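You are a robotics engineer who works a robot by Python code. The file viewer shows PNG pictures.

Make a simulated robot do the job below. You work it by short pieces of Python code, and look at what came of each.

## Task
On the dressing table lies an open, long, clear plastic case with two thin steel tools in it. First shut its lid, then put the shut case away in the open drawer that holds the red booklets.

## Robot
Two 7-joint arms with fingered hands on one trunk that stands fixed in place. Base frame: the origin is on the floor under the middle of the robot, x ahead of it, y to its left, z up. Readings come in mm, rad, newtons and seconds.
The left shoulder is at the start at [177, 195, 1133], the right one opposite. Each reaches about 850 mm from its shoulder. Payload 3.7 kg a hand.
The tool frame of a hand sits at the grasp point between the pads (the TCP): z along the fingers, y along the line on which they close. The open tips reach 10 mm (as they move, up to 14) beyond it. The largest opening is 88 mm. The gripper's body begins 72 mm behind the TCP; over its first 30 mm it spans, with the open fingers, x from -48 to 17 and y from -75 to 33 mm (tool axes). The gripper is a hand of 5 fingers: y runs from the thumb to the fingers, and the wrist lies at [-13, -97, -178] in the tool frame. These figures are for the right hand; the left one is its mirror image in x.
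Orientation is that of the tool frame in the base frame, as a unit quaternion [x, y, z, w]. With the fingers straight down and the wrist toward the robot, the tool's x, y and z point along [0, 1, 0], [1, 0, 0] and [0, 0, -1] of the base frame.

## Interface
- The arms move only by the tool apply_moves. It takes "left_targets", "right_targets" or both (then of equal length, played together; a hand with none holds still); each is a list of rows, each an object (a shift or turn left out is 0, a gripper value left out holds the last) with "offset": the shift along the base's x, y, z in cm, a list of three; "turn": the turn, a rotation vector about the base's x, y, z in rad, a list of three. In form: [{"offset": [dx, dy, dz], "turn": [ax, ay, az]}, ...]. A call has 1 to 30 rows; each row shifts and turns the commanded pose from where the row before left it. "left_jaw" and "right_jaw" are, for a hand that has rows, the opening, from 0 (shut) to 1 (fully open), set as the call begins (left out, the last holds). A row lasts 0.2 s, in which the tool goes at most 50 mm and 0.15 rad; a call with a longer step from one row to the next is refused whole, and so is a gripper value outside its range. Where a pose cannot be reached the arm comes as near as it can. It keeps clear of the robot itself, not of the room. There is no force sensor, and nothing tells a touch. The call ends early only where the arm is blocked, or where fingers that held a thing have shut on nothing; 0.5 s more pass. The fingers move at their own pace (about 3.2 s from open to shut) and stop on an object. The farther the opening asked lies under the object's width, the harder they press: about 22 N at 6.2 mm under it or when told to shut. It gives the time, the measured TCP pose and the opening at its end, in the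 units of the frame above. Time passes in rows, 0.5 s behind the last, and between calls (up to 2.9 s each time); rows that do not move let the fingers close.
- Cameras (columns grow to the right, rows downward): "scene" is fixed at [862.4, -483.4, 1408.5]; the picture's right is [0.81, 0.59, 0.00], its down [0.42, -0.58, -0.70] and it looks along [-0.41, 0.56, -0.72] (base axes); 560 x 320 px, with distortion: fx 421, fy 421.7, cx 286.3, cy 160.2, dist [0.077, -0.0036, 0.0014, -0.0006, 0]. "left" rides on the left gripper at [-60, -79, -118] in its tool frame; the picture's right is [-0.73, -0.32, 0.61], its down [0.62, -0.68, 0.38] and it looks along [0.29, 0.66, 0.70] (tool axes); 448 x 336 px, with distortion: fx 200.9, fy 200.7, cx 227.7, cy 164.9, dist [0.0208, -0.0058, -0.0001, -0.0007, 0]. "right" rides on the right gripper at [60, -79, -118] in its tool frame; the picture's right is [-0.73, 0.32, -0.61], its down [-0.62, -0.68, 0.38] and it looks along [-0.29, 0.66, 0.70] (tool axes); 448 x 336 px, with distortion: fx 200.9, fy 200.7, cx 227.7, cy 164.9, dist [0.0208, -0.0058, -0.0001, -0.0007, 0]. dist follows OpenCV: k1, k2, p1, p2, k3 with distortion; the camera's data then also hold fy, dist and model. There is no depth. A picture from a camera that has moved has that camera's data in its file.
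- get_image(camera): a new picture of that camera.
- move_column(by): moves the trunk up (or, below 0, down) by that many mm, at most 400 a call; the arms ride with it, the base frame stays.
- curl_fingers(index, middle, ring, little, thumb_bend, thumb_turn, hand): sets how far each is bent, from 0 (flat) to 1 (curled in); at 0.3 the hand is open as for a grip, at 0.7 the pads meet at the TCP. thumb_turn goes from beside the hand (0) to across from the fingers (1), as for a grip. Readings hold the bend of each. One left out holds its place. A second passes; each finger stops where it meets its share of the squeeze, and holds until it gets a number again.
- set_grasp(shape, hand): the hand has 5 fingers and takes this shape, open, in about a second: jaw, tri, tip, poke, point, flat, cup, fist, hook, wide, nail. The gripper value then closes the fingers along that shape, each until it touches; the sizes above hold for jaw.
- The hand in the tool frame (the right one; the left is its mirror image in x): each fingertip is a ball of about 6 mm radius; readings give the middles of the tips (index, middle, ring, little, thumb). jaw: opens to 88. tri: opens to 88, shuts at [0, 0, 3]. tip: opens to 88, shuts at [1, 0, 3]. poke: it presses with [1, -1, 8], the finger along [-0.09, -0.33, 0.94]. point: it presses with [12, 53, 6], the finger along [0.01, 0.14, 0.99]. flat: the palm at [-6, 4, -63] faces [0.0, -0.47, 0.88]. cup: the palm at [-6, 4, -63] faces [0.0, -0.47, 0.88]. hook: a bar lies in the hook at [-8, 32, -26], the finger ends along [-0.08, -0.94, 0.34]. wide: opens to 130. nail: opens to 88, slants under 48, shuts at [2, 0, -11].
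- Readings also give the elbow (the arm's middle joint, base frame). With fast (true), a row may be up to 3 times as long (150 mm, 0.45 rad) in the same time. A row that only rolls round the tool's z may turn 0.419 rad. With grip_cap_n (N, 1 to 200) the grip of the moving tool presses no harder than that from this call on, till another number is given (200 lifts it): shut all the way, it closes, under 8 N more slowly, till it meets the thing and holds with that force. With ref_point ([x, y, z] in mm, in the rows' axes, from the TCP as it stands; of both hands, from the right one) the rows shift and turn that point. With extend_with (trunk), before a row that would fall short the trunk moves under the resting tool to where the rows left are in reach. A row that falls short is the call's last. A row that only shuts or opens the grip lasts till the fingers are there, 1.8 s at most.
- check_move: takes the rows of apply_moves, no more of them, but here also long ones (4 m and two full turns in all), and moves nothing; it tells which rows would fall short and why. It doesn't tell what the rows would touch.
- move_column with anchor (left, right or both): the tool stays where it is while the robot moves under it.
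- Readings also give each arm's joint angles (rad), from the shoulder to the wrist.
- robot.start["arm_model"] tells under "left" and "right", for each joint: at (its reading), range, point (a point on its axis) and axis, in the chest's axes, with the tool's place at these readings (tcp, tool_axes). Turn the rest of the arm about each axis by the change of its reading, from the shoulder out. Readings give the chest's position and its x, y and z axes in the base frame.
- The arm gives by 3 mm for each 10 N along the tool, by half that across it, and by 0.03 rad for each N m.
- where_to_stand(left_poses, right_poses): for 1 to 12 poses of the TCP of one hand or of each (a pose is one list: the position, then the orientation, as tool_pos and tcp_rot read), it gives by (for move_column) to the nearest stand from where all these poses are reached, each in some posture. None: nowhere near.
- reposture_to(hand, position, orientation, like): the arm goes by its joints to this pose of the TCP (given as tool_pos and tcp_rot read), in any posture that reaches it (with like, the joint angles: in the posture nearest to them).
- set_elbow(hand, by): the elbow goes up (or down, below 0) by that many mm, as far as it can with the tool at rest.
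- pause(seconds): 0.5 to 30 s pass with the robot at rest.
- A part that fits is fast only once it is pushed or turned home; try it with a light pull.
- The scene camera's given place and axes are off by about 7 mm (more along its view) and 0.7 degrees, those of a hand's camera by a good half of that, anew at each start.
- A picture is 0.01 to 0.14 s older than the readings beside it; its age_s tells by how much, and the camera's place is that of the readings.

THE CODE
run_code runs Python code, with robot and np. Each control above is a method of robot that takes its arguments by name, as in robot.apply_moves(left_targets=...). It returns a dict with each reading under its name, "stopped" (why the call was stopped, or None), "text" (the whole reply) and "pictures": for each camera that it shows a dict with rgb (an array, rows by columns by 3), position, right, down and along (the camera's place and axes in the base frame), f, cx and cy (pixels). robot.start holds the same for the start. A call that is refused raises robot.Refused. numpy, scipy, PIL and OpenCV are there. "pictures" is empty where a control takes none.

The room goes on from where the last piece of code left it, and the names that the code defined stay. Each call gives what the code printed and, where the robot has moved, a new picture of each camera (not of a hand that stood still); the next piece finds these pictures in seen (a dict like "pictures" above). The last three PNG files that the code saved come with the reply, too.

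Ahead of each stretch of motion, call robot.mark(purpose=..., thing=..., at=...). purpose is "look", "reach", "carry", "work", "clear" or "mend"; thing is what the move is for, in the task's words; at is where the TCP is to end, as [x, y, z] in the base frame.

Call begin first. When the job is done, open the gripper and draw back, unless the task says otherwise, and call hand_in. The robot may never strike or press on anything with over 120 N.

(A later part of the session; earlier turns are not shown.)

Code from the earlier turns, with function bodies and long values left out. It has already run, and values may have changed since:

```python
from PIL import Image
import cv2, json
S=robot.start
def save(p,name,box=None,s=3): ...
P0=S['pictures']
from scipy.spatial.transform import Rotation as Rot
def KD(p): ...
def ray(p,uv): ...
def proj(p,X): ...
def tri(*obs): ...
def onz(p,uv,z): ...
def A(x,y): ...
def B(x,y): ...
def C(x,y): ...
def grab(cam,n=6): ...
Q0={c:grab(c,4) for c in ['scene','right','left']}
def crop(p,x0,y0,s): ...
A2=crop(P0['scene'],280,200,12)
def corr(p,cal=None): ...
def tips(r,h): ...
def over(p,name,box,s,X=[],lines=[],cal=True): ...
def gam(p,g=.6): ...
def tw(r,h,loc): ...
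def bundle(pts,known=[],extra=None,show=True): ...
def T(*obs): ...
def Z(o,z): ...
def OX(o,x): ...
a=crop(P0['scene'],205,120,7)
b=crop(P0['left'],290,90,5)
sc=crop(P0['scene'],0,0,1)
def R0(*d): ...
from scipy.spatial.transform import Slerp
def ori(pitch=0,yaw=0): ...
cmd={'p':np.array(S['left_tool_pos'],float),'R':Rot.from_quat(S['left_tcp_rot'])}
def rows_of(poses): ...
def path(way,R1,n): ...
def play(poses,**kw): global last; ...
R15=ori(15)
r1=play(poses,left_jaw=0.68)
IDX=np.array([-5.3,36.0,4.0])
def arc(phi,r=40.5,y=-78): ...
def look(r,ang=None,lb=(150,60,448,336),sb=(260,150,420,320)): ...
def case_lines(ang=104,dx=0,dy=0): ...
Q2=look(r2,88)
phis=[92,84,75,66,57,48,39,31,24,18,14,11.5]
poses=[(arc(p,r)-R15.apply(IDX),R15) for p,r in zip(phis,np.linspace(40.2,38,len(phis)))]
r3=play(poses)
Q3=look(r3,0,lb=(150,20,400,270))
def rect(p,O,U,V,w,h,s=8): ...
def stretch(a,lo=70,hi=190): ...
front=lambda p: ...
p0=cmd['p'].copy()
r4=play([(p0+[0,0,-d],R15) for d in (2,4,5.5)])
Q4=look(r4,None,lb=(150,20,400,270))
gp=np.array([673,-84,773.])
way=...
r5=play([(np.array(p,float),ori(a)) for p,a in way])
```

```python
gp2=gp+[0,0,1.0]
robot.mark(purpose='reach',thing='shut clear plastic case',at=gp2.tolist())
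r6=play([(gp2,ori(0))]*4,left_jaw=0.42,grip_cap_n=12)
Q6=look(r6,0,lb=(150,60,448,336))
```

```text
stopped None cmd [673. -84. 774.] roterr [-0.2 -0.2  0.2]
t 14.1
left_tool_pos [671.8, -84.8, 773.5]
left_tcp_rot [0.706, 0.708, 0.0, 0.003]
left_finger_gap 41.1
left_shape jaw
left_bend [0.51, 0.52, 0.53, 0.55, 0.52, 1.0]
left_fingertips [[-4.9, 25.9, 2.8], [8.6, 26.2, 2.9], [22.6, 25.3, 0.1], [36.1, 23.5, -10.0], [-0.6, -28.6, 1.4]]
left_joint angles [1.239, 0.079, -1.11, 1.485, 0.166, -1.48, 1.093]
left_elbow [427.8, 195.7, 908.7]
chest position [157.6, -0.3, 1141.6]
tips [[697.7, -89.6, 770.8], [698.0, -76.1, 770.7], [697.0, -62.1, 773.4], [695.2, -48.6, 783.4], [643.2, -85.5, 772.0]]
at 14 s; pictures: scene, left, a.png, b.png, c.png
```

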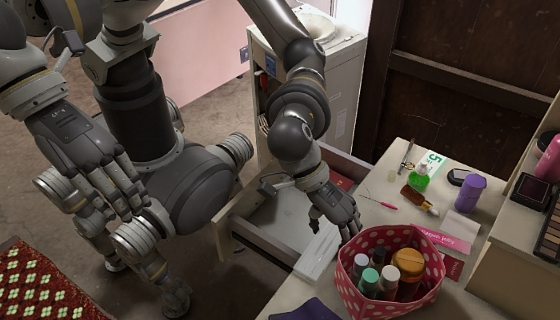

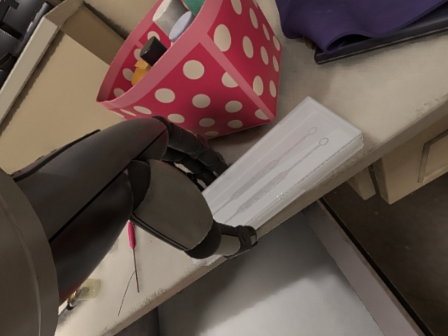

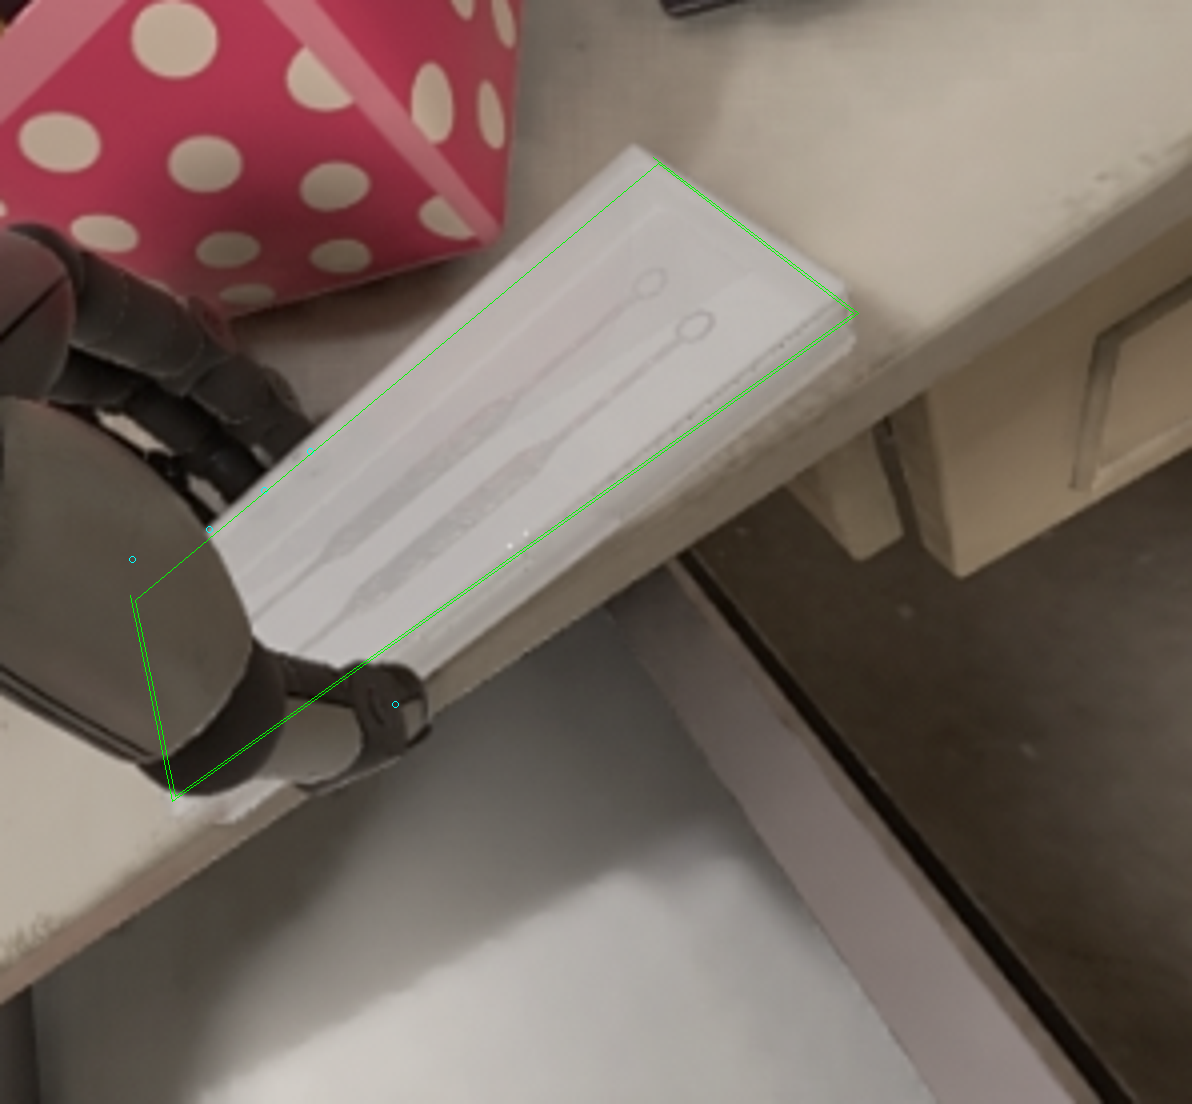

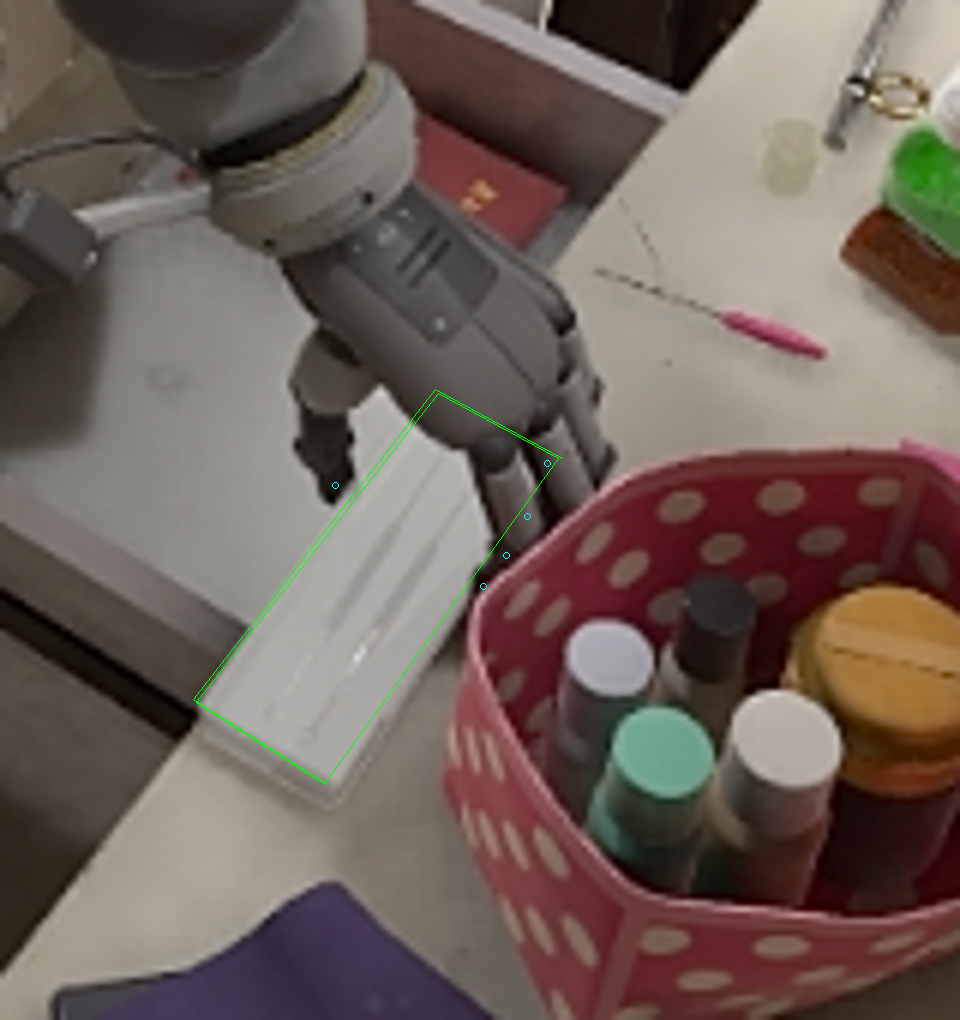

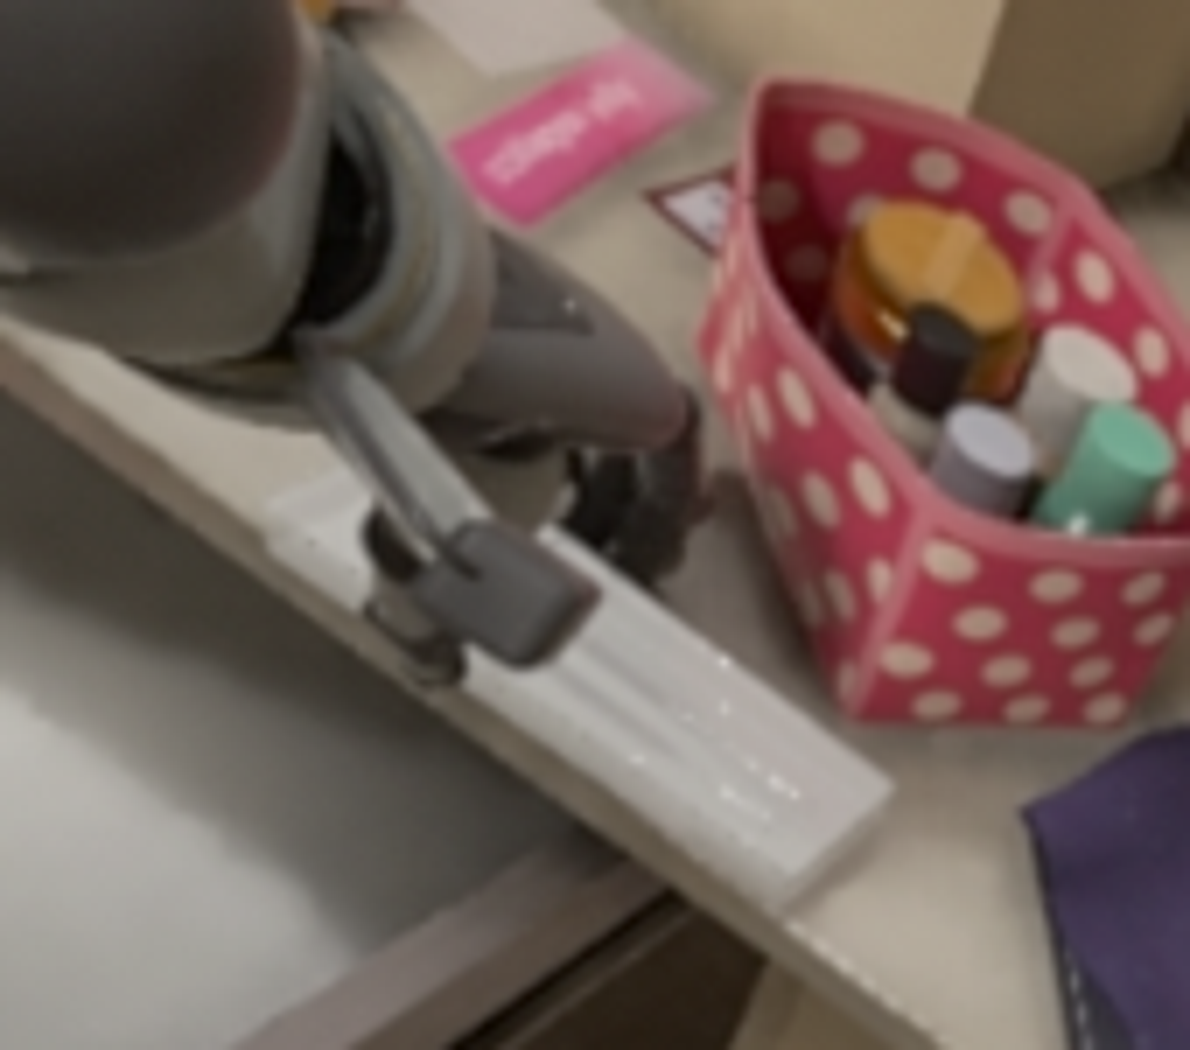

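```python
print('floor scratch',T(A2(422,238),b(680,438)))
print('floor front',OX(a(290,692),458),OX(a(570,405),458))
print('walls',T(a(703,128),b(593,1108)),T(a(885,597),b(505,480)),Z(a(190,645),720),Z(a(665,935),720))
robot.mark(purpose='carry',thing='shut clear plastic case',at=[565,-8,659])
r7=play([(gp2+d,ori(0)) for d in ([0,0,4],[0,0,11],[0,1,19],[-1,3,25])])
Q7=look(r7,None,lb=(150,60,448,336))
```

```text
floor scratch (array([586.2,  11.1, 654.3]), [0.2, 0.2])
floor front [458.  -73.4 651. ] [458.   80.8 647.7]
walls (array([459.8, 158.2, 722.2]), [0.1, 0.1]) (array([599.1,  57.3, 667.6]), [0.0, 0.0]) [ 459.5 -114.   720. ] [ 628.7 -114.2  720. ]
stopped None cmd [672. -81. 799.] roterr [-0.1 -0.2  0.2]
t 15.3
left_tool_pos [670.8, -82.4, 799.6]
left_tcp_rot [0.706, 0.708, 0.001, 0.002]
left_finger_gap 39.8
left_shape jaw
left_bend [0.52, 0.53, 0.53, 0.58, 0.52, 1.0]
left_fingertips [[-5.3, 24.9, 3.8], [8.8, 25.0, 2.9], [22.6, 25.3, 0.1], [35.9, 22.2, -9.7], [-0.3, -29.9, 3.2]]
left_joint angles [1.272, 0.091, -1.098, 1.538, 0.201, -1.538, 1.087]
left_elbow [432.3, 200.1, 917.8]
chest position [157.4, -0.4, 1141.8]
tips [[695.7, -87.6, 795.9], [695.8, -73.5, 796.8], [696.0, -59.7, 799.6], [692.9, -46.4, 809.3], [640.9, -82.8, 796.3]]
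at 15 s; pictures: scene, left, a.png, b.png, c.png
```

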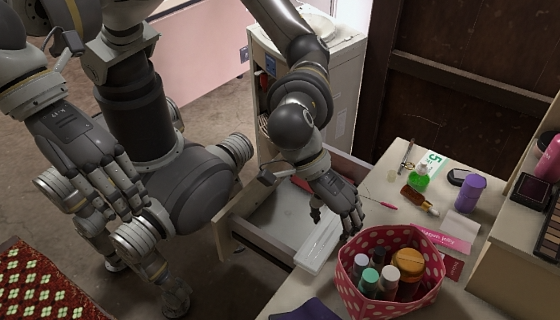

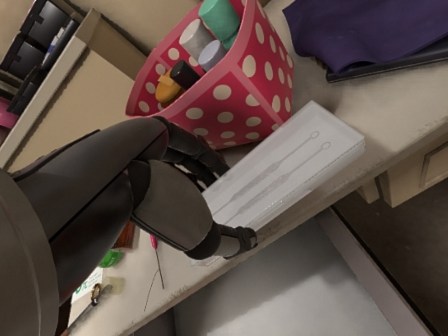

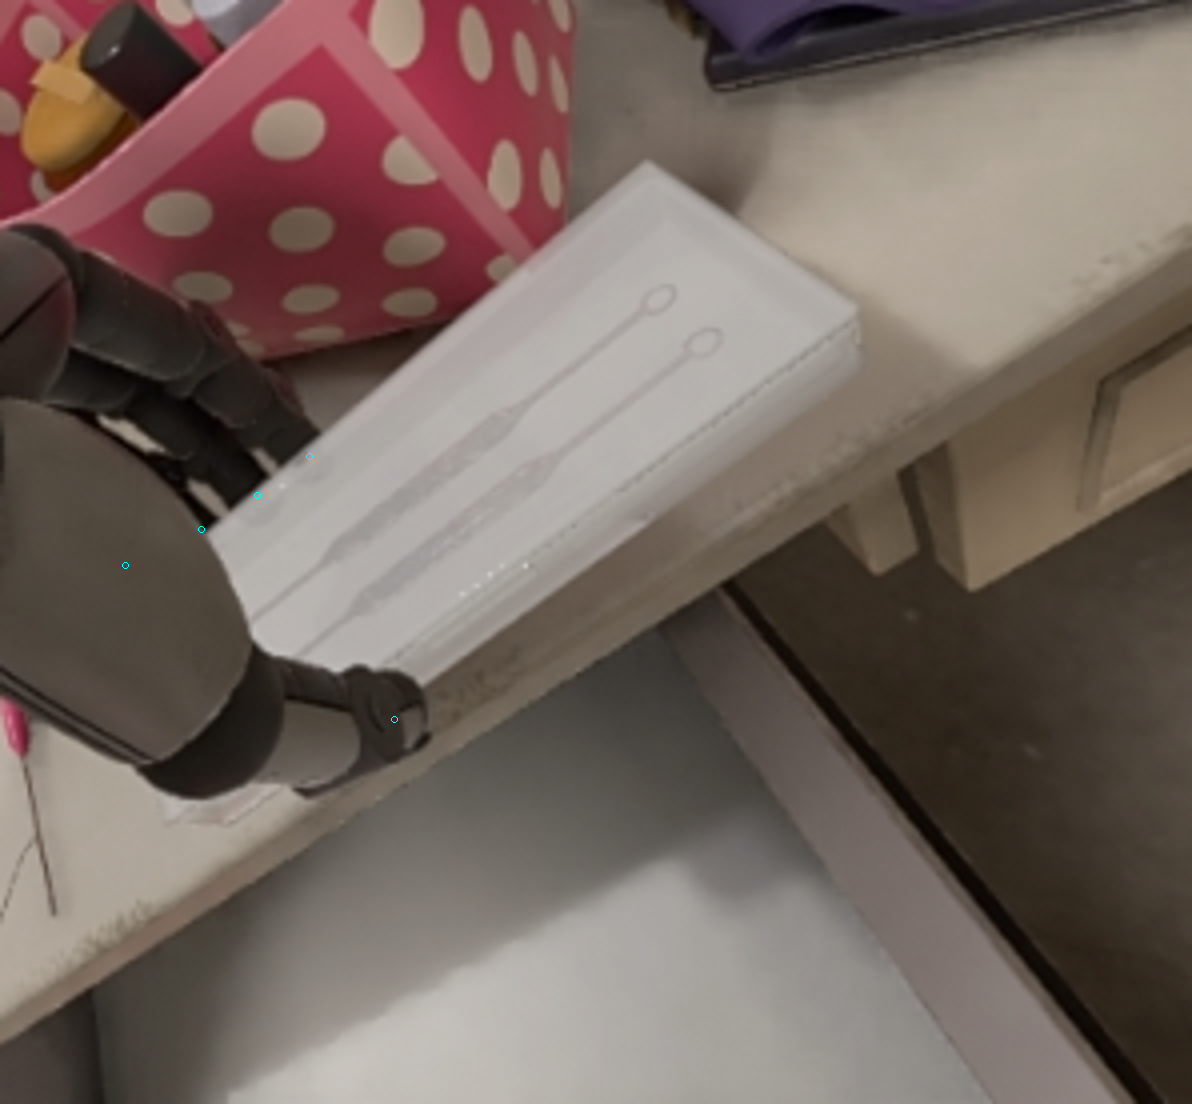

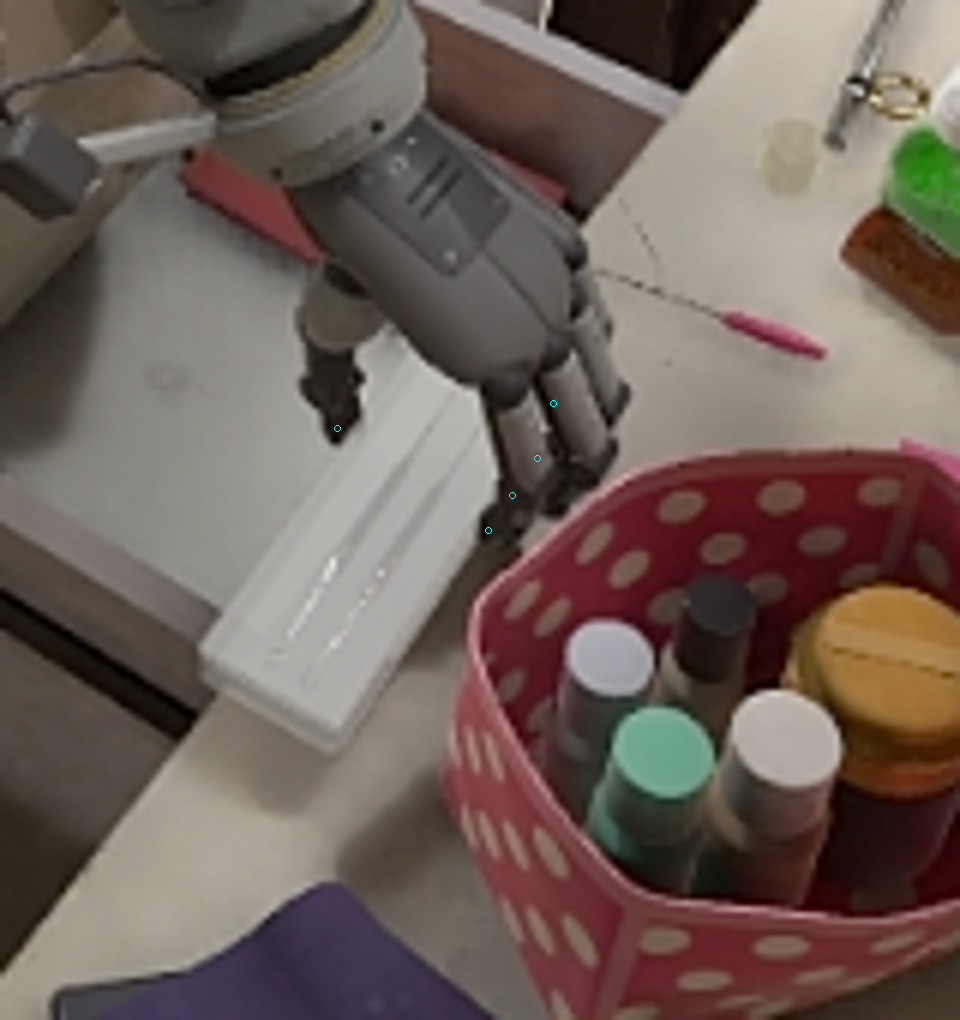

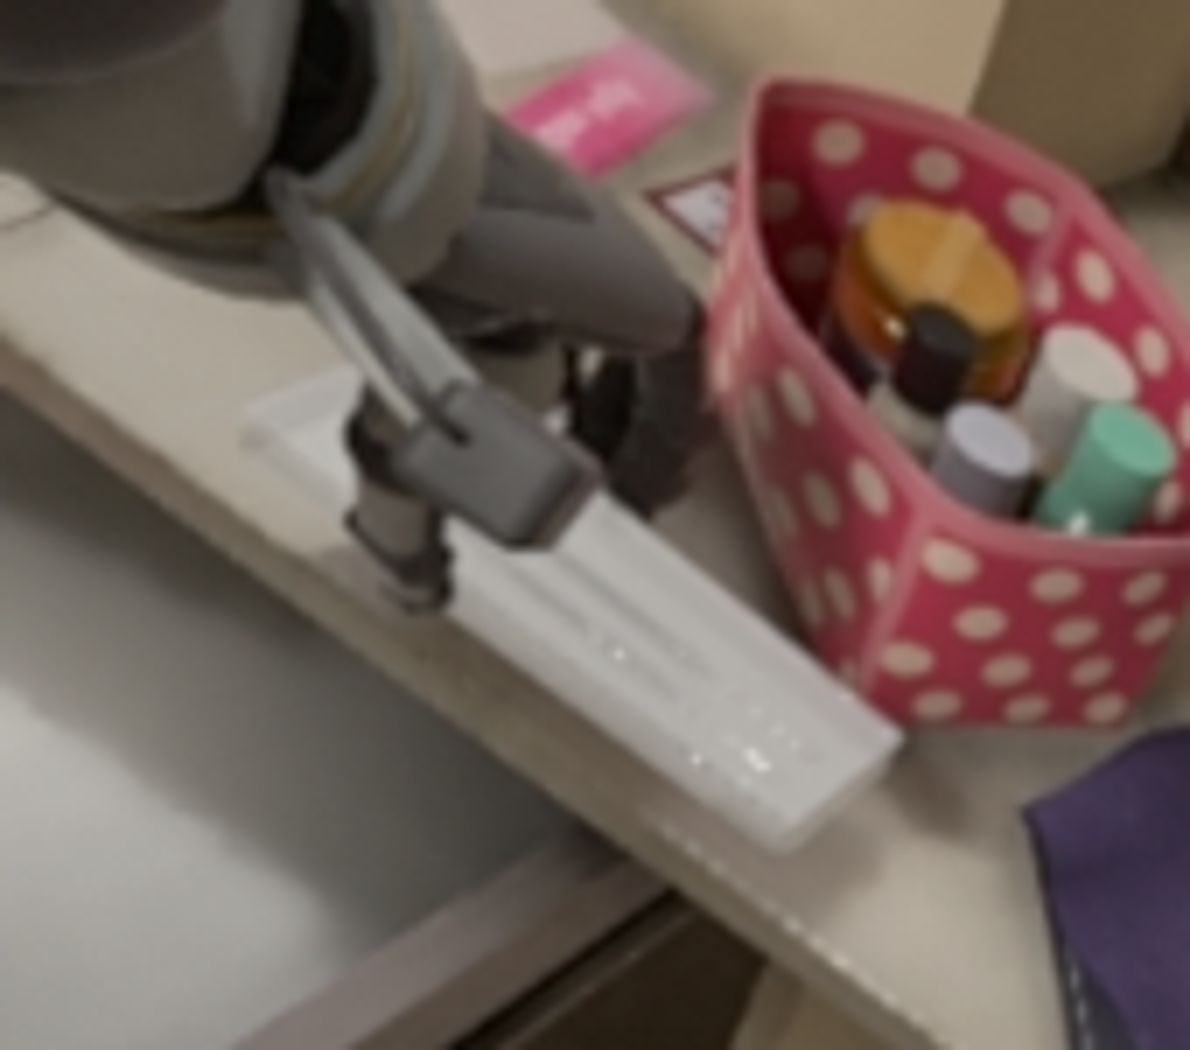

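```python
AM=S['arm_model']['left']
def fk(q,r):
    P=np.array(AM['point'],float);Ax=np.array(AM['axis'],float);t=np.array(AM['tcp'],float);M=np.array(AM['tool_axes'],float).T
    for i in range(7):
        Rr=Rot.from_rotvec(Ax[i]/np.linalg.norm(Ax[i])*(q[i]-AM['at'][i])).as_matrix();o=P[i].copy()
        P[i+1:]=(P[i+1:]-o)@Rr.T+o;Ax[i+1:]=Ax[i+1:]@Rr.T;t=Rr@(t-o)+o;M=Rr@M
    Cx=np.array(r['chest axes']).T;c0=np.array(r['chest position'])
    return Cx@t+c0,Cx@M,P@Cx.T+c0,Ax@Cx.T
def track(q,poses,r):
    q=np.array(q,float)
    for p,Rq in poses:
        for it in range(10):
            t,M,P,Ax=fk(q,r);J=np.vstack([np.cross(Ax,t-P).T/1000,Ax.T])
            e=np.r_[(p-t)/1000,(Rq*Rot.from_matrix(M).inv()).as_rotvec()];q+=np.linalg.pinv(J)@e
    return q,fk(q,r)[2]
print(fk(r7['left_joint angles'],r7)[0],fk(r7['left_joint angles'],r7)[2][3],r7['left_elbow'])
for X in (565,585,600):
    q,P=track(r7['left_joint angles'],path([[X+20,-25,805],[X,-7,760],[X,-7,662]],ori(0),20),r7);print(X,q.round(2).tolist(),P[3:6].round().tolist())
for Hh in (720,760,790,810,830):
    k=Z(sc(367,36),Hh);print(Hh,Z(sc(303,66),Hh),k,proj(corr(P0['left']),[k[0],k[1],0]))
```

```text
[670.2 -82.5 799.3] [430.7 198.3 917.6] [432.3, 200.1, 917.8]
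565 [0.95, 0.36, -1.23, 1.76, -0.01, -1.37, 1.26] [[341.0, 286.0, 858.0], [393.0, 200.0, 835.0], [468.0, 6.0, 840.0]]
585 [0.98, 0.34, -1.21, 1.7, 0.02, -1.34, 1.23] [[349.0, 280.0, 861.0], [405.0, 197.0, 838.0], [488.0, 6.0, 840.0]]
600 [1.0, 0.33, -1.19, 1.65, 0.03, -1.31, 1.21] [[355.0, 275.0, 863.0], [413.0, 194.0, 839.0], [503.0, 6.0, 840.0]]
720 [281.  416.6 720. ] [354.4 675.7 720. ] [[303.2 374.9]]
760 [314.3 365.  760. ] [383.5 609.2 760. ] [[312.9 359.5]]
790 [339.3 326.3 790. ] [405.4 559.4 790. ] [[320.1 348. ]]
810 [356.  300.5 810. ] [419.9 526.1 810. ] [[324.9 340.3]]
830 [372.7 274.6 830. ] [434.5 492.8 830. ] [[329.7 332.6]]
at 15 s; pictures: none, as the robot has not moved
```

```python
def lin(ra,rb,n=15):
    sl=Slerp([0,1],Rot.from_quat([ra['left_tcp_rot'],rb['left_tcp_rot']]))
    return [(np.array(ra['left_tool_pos'])*(1-t)+t*np.array(rb['left_tool_pos']),sl(t)) for t in np.linspace(0,1,n)]
for ra,rb in ((S,r1),(r1,r3),(r3,r5)):
    q,P=track(ra['left_joint angles'],lin(ra,rb),ra);print('pred',P[3],'real',rb['left_elbow'])
for X,Y,yaw in ((580,-7,0),(580,-10,10),(578,-10,15),(575,-10,20),(572,-12,30)):
    q,P=track(r7['left_joint angles'],path([[X+20,-25,805],[X,Y,760],[X,Y,662]],ori(0,yaw),20),r7)
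    print(X,yaw,np.round(q,2).tolist(),P[3],[round(float(min(np.linalg.norm(P[3]+(P[5]-P[3])*t-Z(sc(303,66),Hh)) for t in np.linspace(0,1,20)))) for Hh in (780,800,820)])
save(gam(Q0['left'],.5),'a.png',(250,250,400,336),8)
save(gam(Q3['scene'],.7),'b.png',(220,0,400,150),7)
```

```text
pred [412.3 209.8 896. ] real [432.4, 226.3, 919.5]
pred [394.5 233.  882.1] real [394.6, 233.4, 882.1]
pred [425.7 196.  910.3] real [426.1, 195.3, 910.0]
580 0 [0.97, 0.35, -1.22, 1.71, 0.01, -1.34, 1.24] [347.1 281.9 860.2] [100, 68, 44]
580 10 [0.96, 0.29, -1.21, 1.67, -0.05, -1.46, 1.37] [347.1 262.5 854.7] [108, 75, 46]
578 15 [0.96, 0.26, -1.2, 1.66, -0.07, -1.52, 1.43] [345.9 254.2 852.1] [112, 79, 50]
575 20 [0.95, 0.24, -1.19, 1.65, -0.09, -1.58, 1.5] [344.3 245.9 849.6] [117, 84, 55]
572 30 [0.94, 0.18, -1.17, 1.6, -0.13, -1.69, 1.62] [342.8 226.  845.8] [131, 99, 70]
at 15 s; pictures: a.png, b.png
```

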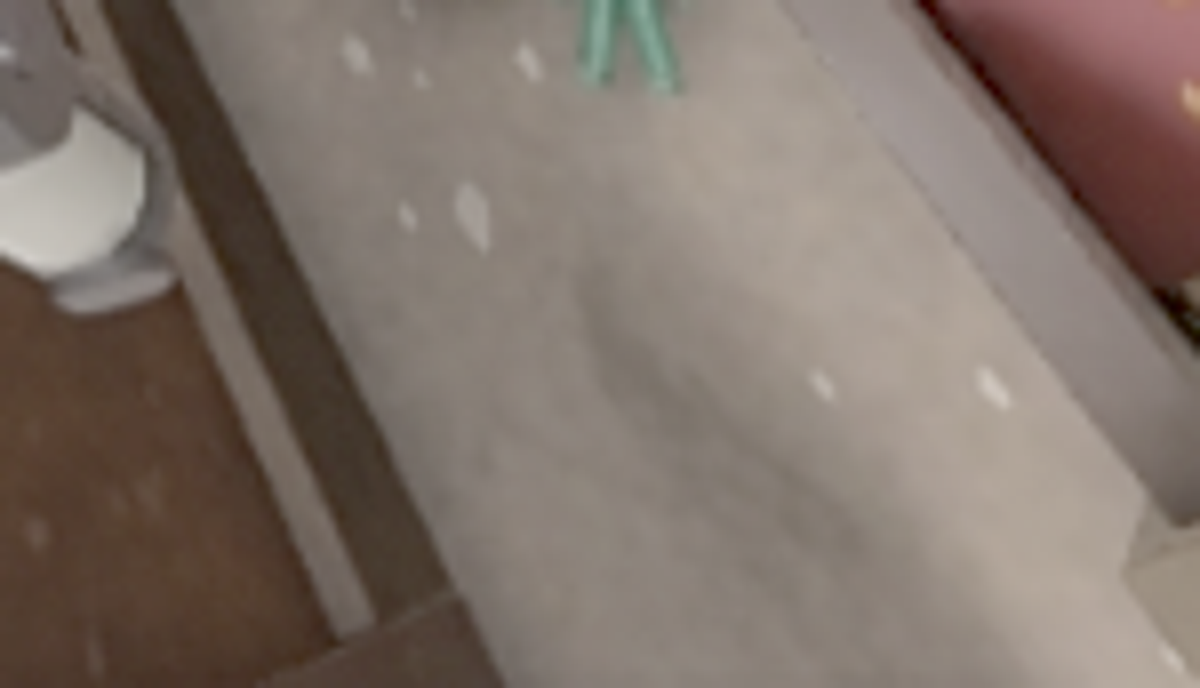

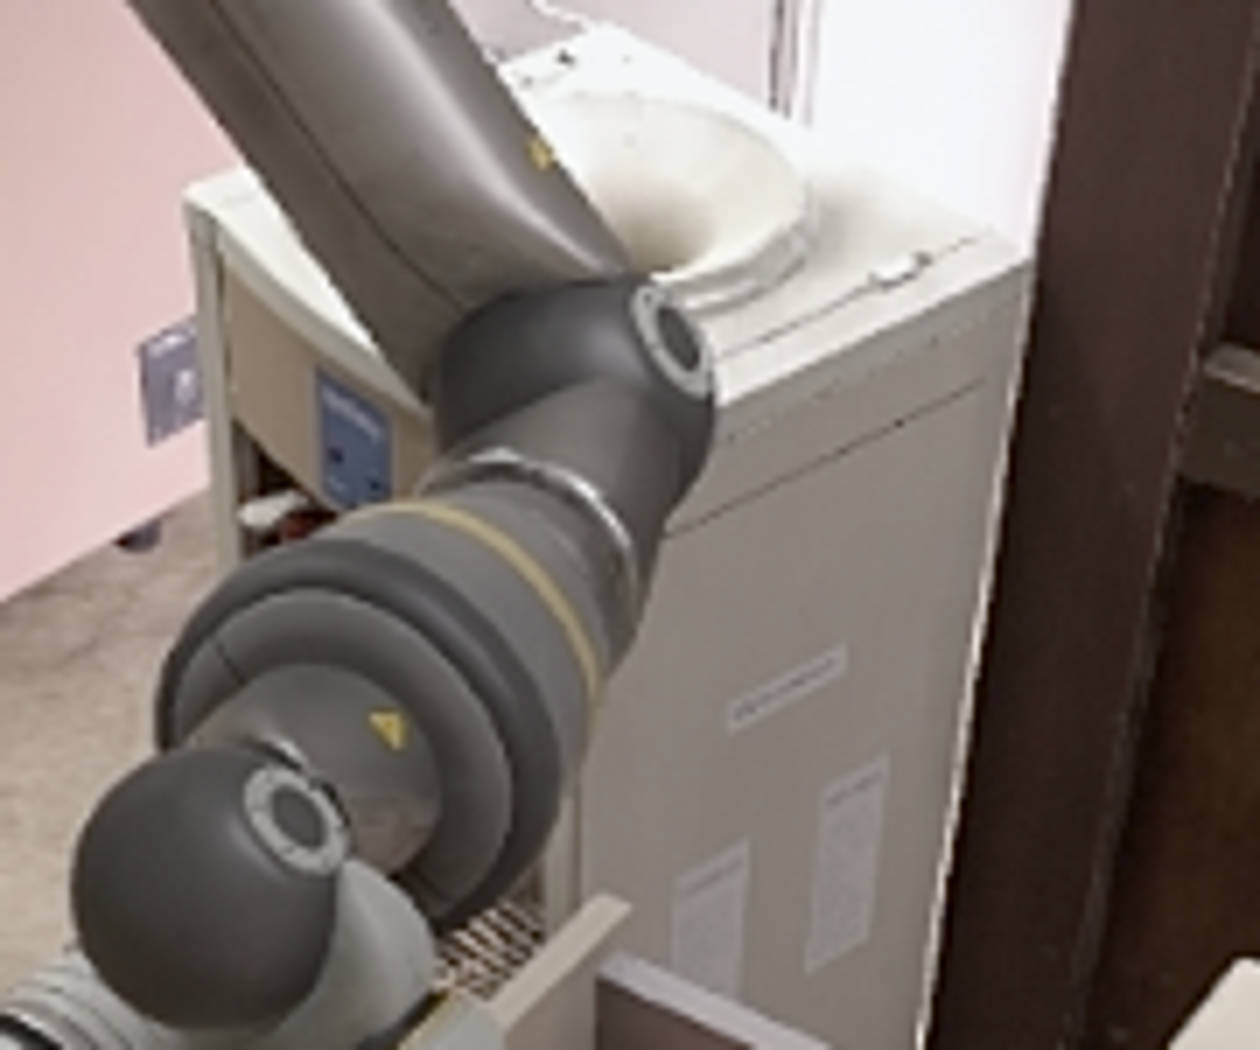

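```python
RP=ori(0,15)
way=[((668,-77,804),0.7),((658,-68,808),2.3),((642,-55,809),4.8),((623,-40,807),7.8),((605,-26,801),10.6),((591,-15,790),13),((582,-9,774),14.5),((578,-7,755),15),((578,-7,735),15),((578,-7,716),15),((578,-7,700),15),((578,-7,688),15),((578,-7,682),15)]
poses=[(np.array(p,float),ori(0,y)) for p,y in way]
print(robot.check_move(left_targets=rows_of(poses))['text'])
robot.mark(purpose='carry',thing='shut clear plastic case',at=[578,-7,663])
r8=play(poses)
Q8=look(r8,None,lb=(150,60,448,336),sb=(215,120,375,280))
```

```text
every row is in reach
left fingertips at the last pose, as now bent (base frame): [[603.0, -6.0, 678.0], [599.0, 8.0, 679.0], [595.0, 21.0, 682.0], [589.0, 33.0, 692.0], [549.0, -15.0, 679.0]]
stopped None cmd [578.  -7. 682.] roterr [ 0.1  0.1 -0.1]
t 18.4
left_tool_pos [576.7, -7.6, 682.0]
left_tcp_rot [0.61, 0.793, 0.0, -0.001]
left_finger_gap 39.8
left_shape jaw
left_bend [0.52, 0.53, 0.53, 0.58, 0.52, 1.0]
left_fingertips [[-5.3, 24.9, 3.8], [10.1, 25.0, 3.6], [22.6, 25.3, 0.1], [35.9, 22.2, -9.7], [-0.3, -29.9, 3.2]]
left_joint angles [0.97, 0.279, -1.19, 1.728, -0.049, -1.574, 1.415]
left_elbow [352.3, 260.2, 853.1]
chest position [157.3, -0.3, 1141.9]
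tips [[602.1, -6.3, 678.2], [598.3, 8.6, 678.4], [595.4, 20.7, 681.9], [589.0, 32.8, 691.7], [547.9, -15.6, 678.8]]
at 18 s; pictures: scene, left, a.png, b.png, c.png
```

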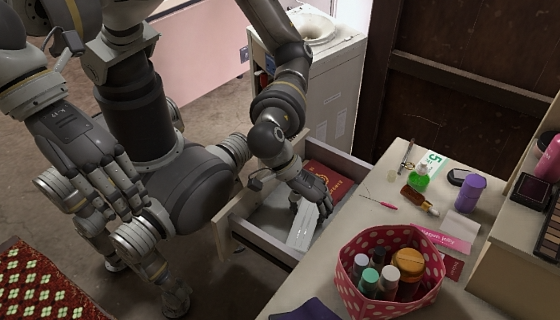

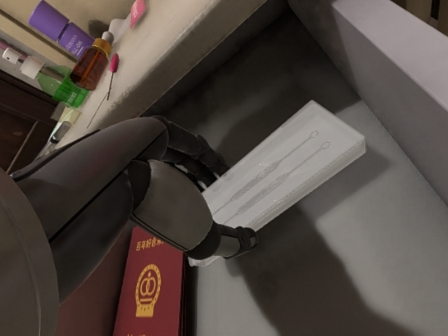

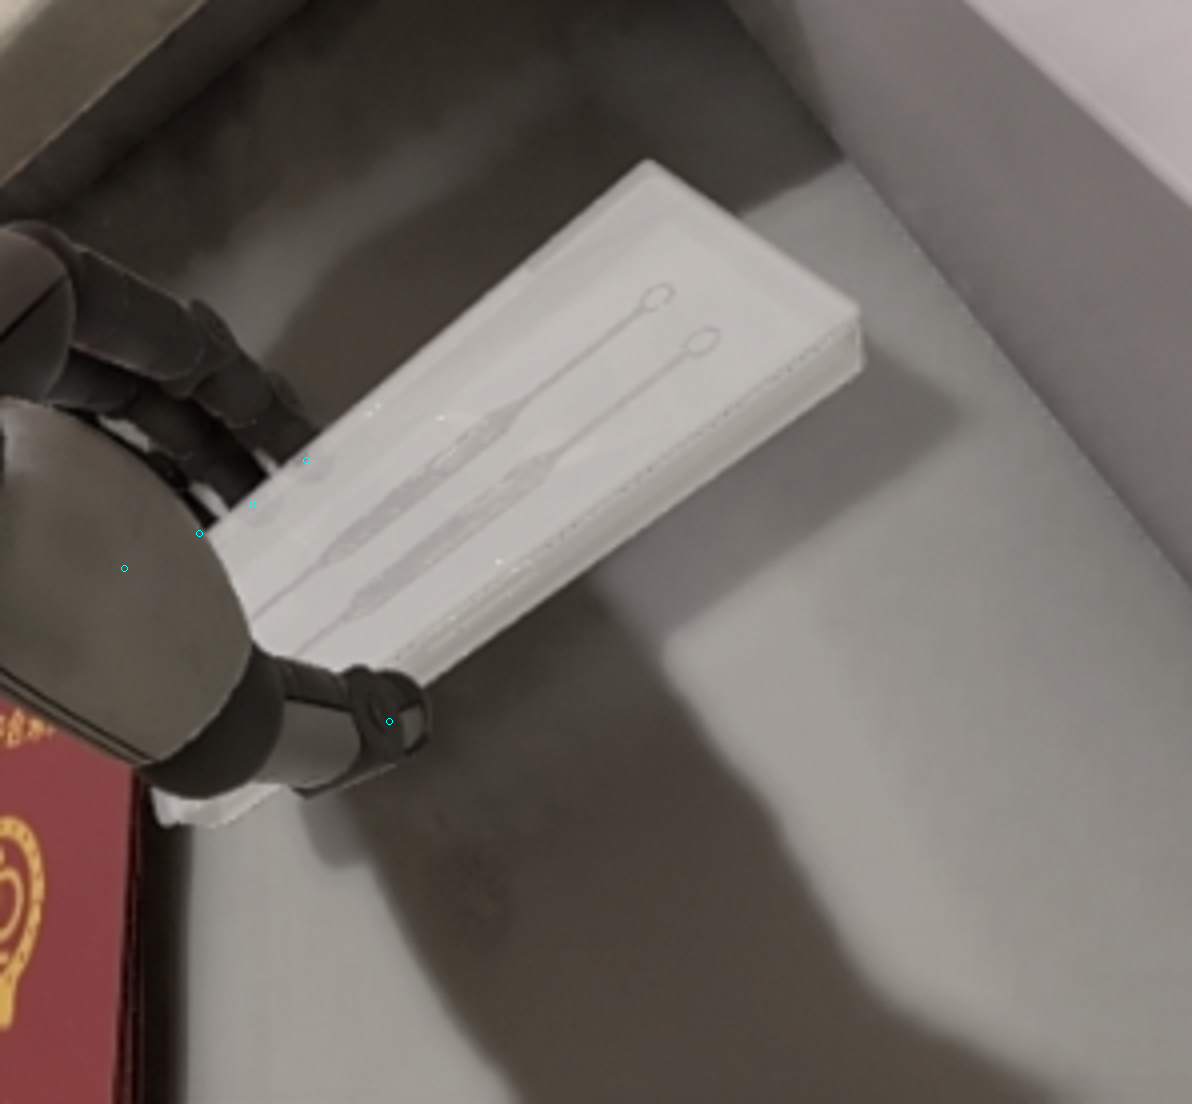

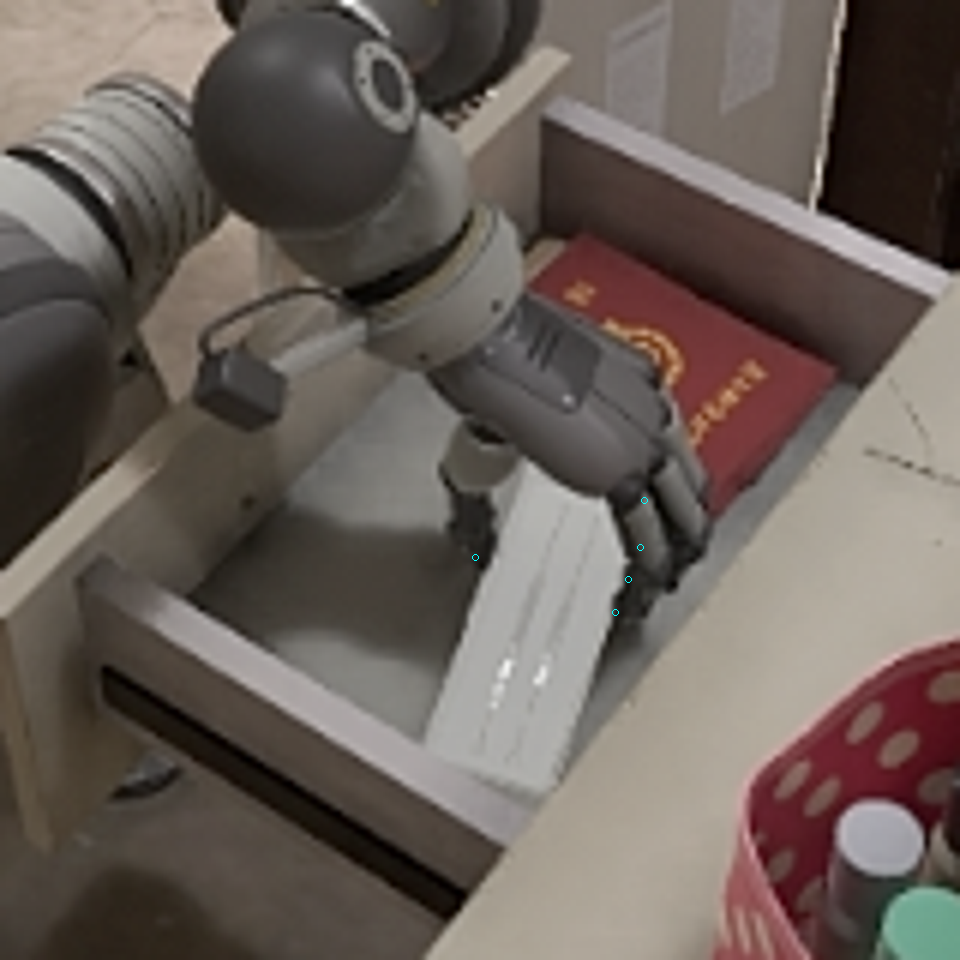

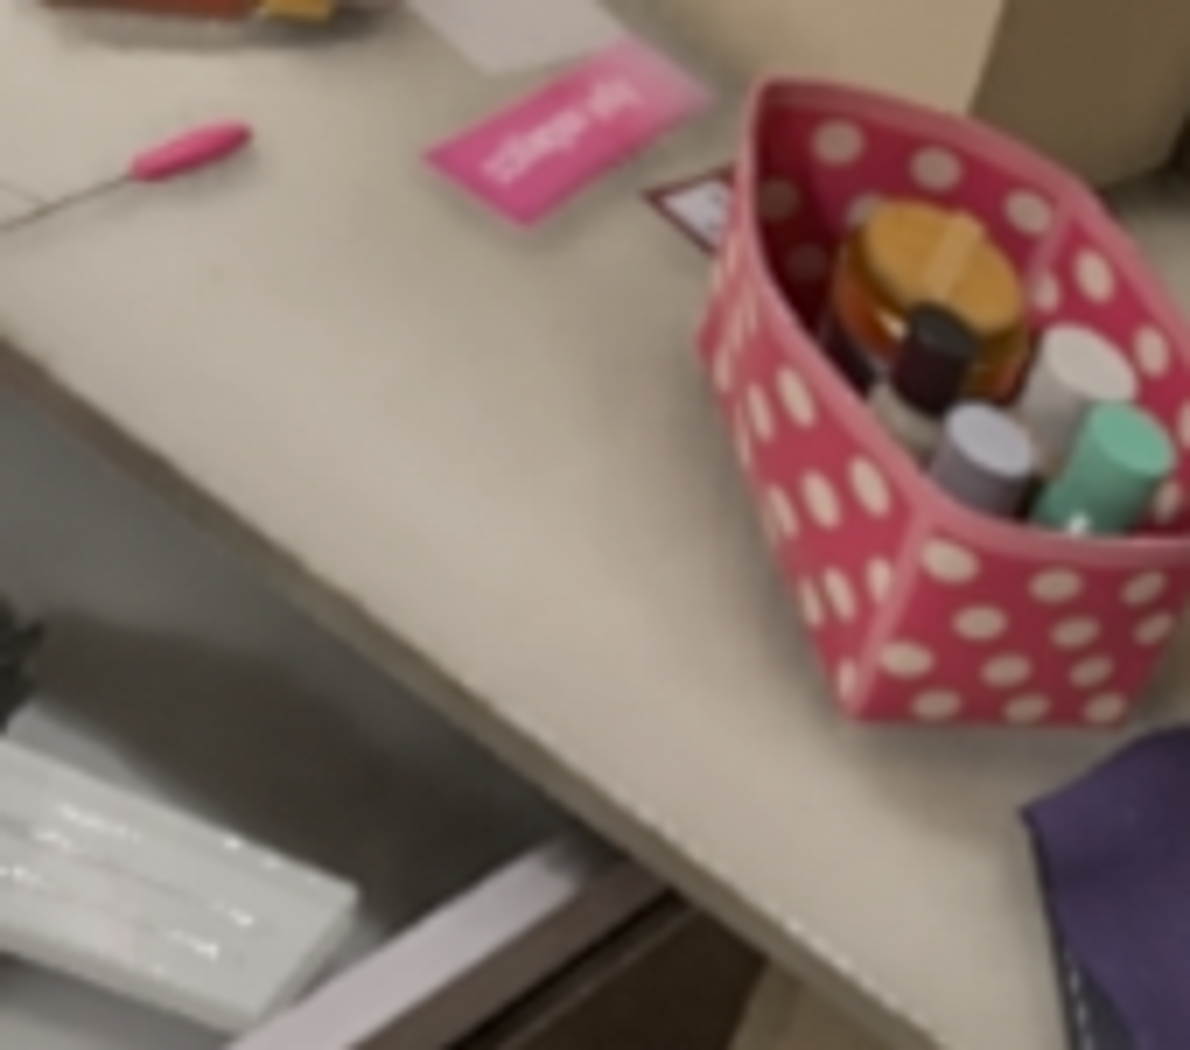

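```python
E=crop(Q8['left'],150,60,4);Er=crop(Q8['right'],0,0,7);Es=crop(Q8['scene'],215,120,6)
print('stain',T(E(478,893),A2(92,160)))
print('scratch',T(A2(422,238),b(680,438)))
def OY(o,y):
    p,d=ray(corr(o[0]),o[1]);return p+d*(y-p[1])/d[1]
print('wall top',Z(E(968,0),722),Z(E(1190,205),722))
for z in (646,650,654): print(z,'floor/wall',Z(E(845,160),z),Z(E(1190,592),z),Z(E(725,0),z))
print('case corners',T(E(648,158),Er(360,892)),T(E(858,305),Er(258,1020)),T(E(866,370),Er(245,1034)))
print('left end',Z(E(160,822),685),Z(E(215,828),670),'booklet edge',Z(E(135,800),667),Z(E(187,900),652))
```

```text
stain (array([524.6,  -9.5, 651.5]), [1.3, 1.3])
scratch (array([586.2,  11.1, 654.3]), [0.2, 0.2])
wall top [ 581.9 -114.4  722. ] [ 554.  -114.2  722. ]
646 floor/wall [ 630.8 -116.2  646. ] [ 543.1 -116.6  646. ] [ 687.9 -116.8  646. ]
650 floor/wall [ 627.7 -115.3  650. ] [ 542.3 -115.7  650. ] [ 683.3 -115.9  650. ]
654 floor/wall [ 624.6 -114.4  654. ] [ 541.6 -114.8  654. ] [ 678.7 -115.   654. ]
case corners (array([624.6, -85.8, 682.2]), [1.6, 1.6]) (array([580.2, -99.2, 684.1]), [0.9, 0.9]) (array([577.7, -96.9, 673.5]), [2.2, 2.2])
left end [541.6  30.3 685. ] [541.3  31.3 670. ] booklet edge [551.5  56.5 667. ] [532.9  56.9 652. ]
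at 18 s; pictures: none, as the robot has not moved
```

```python
robot.mark(purpose='carry',thing='shut clear plastic case',at=[578,-4,663])
r9=play([(np.array(p,float),RP) for p in ((578,-5.5,676),(578,-4.3,670),(578,-4,666),(578,-4,664),(578,-4,663))])
Q9=look(r9,None,lb=(150,60,448,336),sb=(215,120,375,280))
```

```text
stopped None cmd [578.  -4. 663.] roterr [-0.  -0.3 -0.1]
t 19.7
left_tool_pos [577.6, -4.3, 665.2]
left_tcp_rot [0.61, 0.793, 0.001, 0.002]
left_finger_gap 39.5
left_shape jaw
left_bend [0.53, 0.53, 0.53, 0.58, 0.52, 1.0]
left_fingertips [[-5.1, 24.9, 2.5], [10.1, 25.0, 3.6], [22.6, 25.3, 0.1], [35.9, 22.2, -9.7], [-0.3, -29.9, 3.2]]
left_joint angles [0.951, 0.279, -1.196, 1.682, -0.07, -1.522, 1.428]
left_elbow [346.4, 258.6, 851.3]
chest position [158.3, -0.4, 1142.7]
tips [[603.0, -2.8, 662.8], [599.2, 11.9, 661.7], [596.3, 24.0, 665.2], [589.8, 36.1, 674.9], [548.8, -12.3, 661.9]]
at 20 s; pictures: scene, left, a.png, b.png, c.png
```

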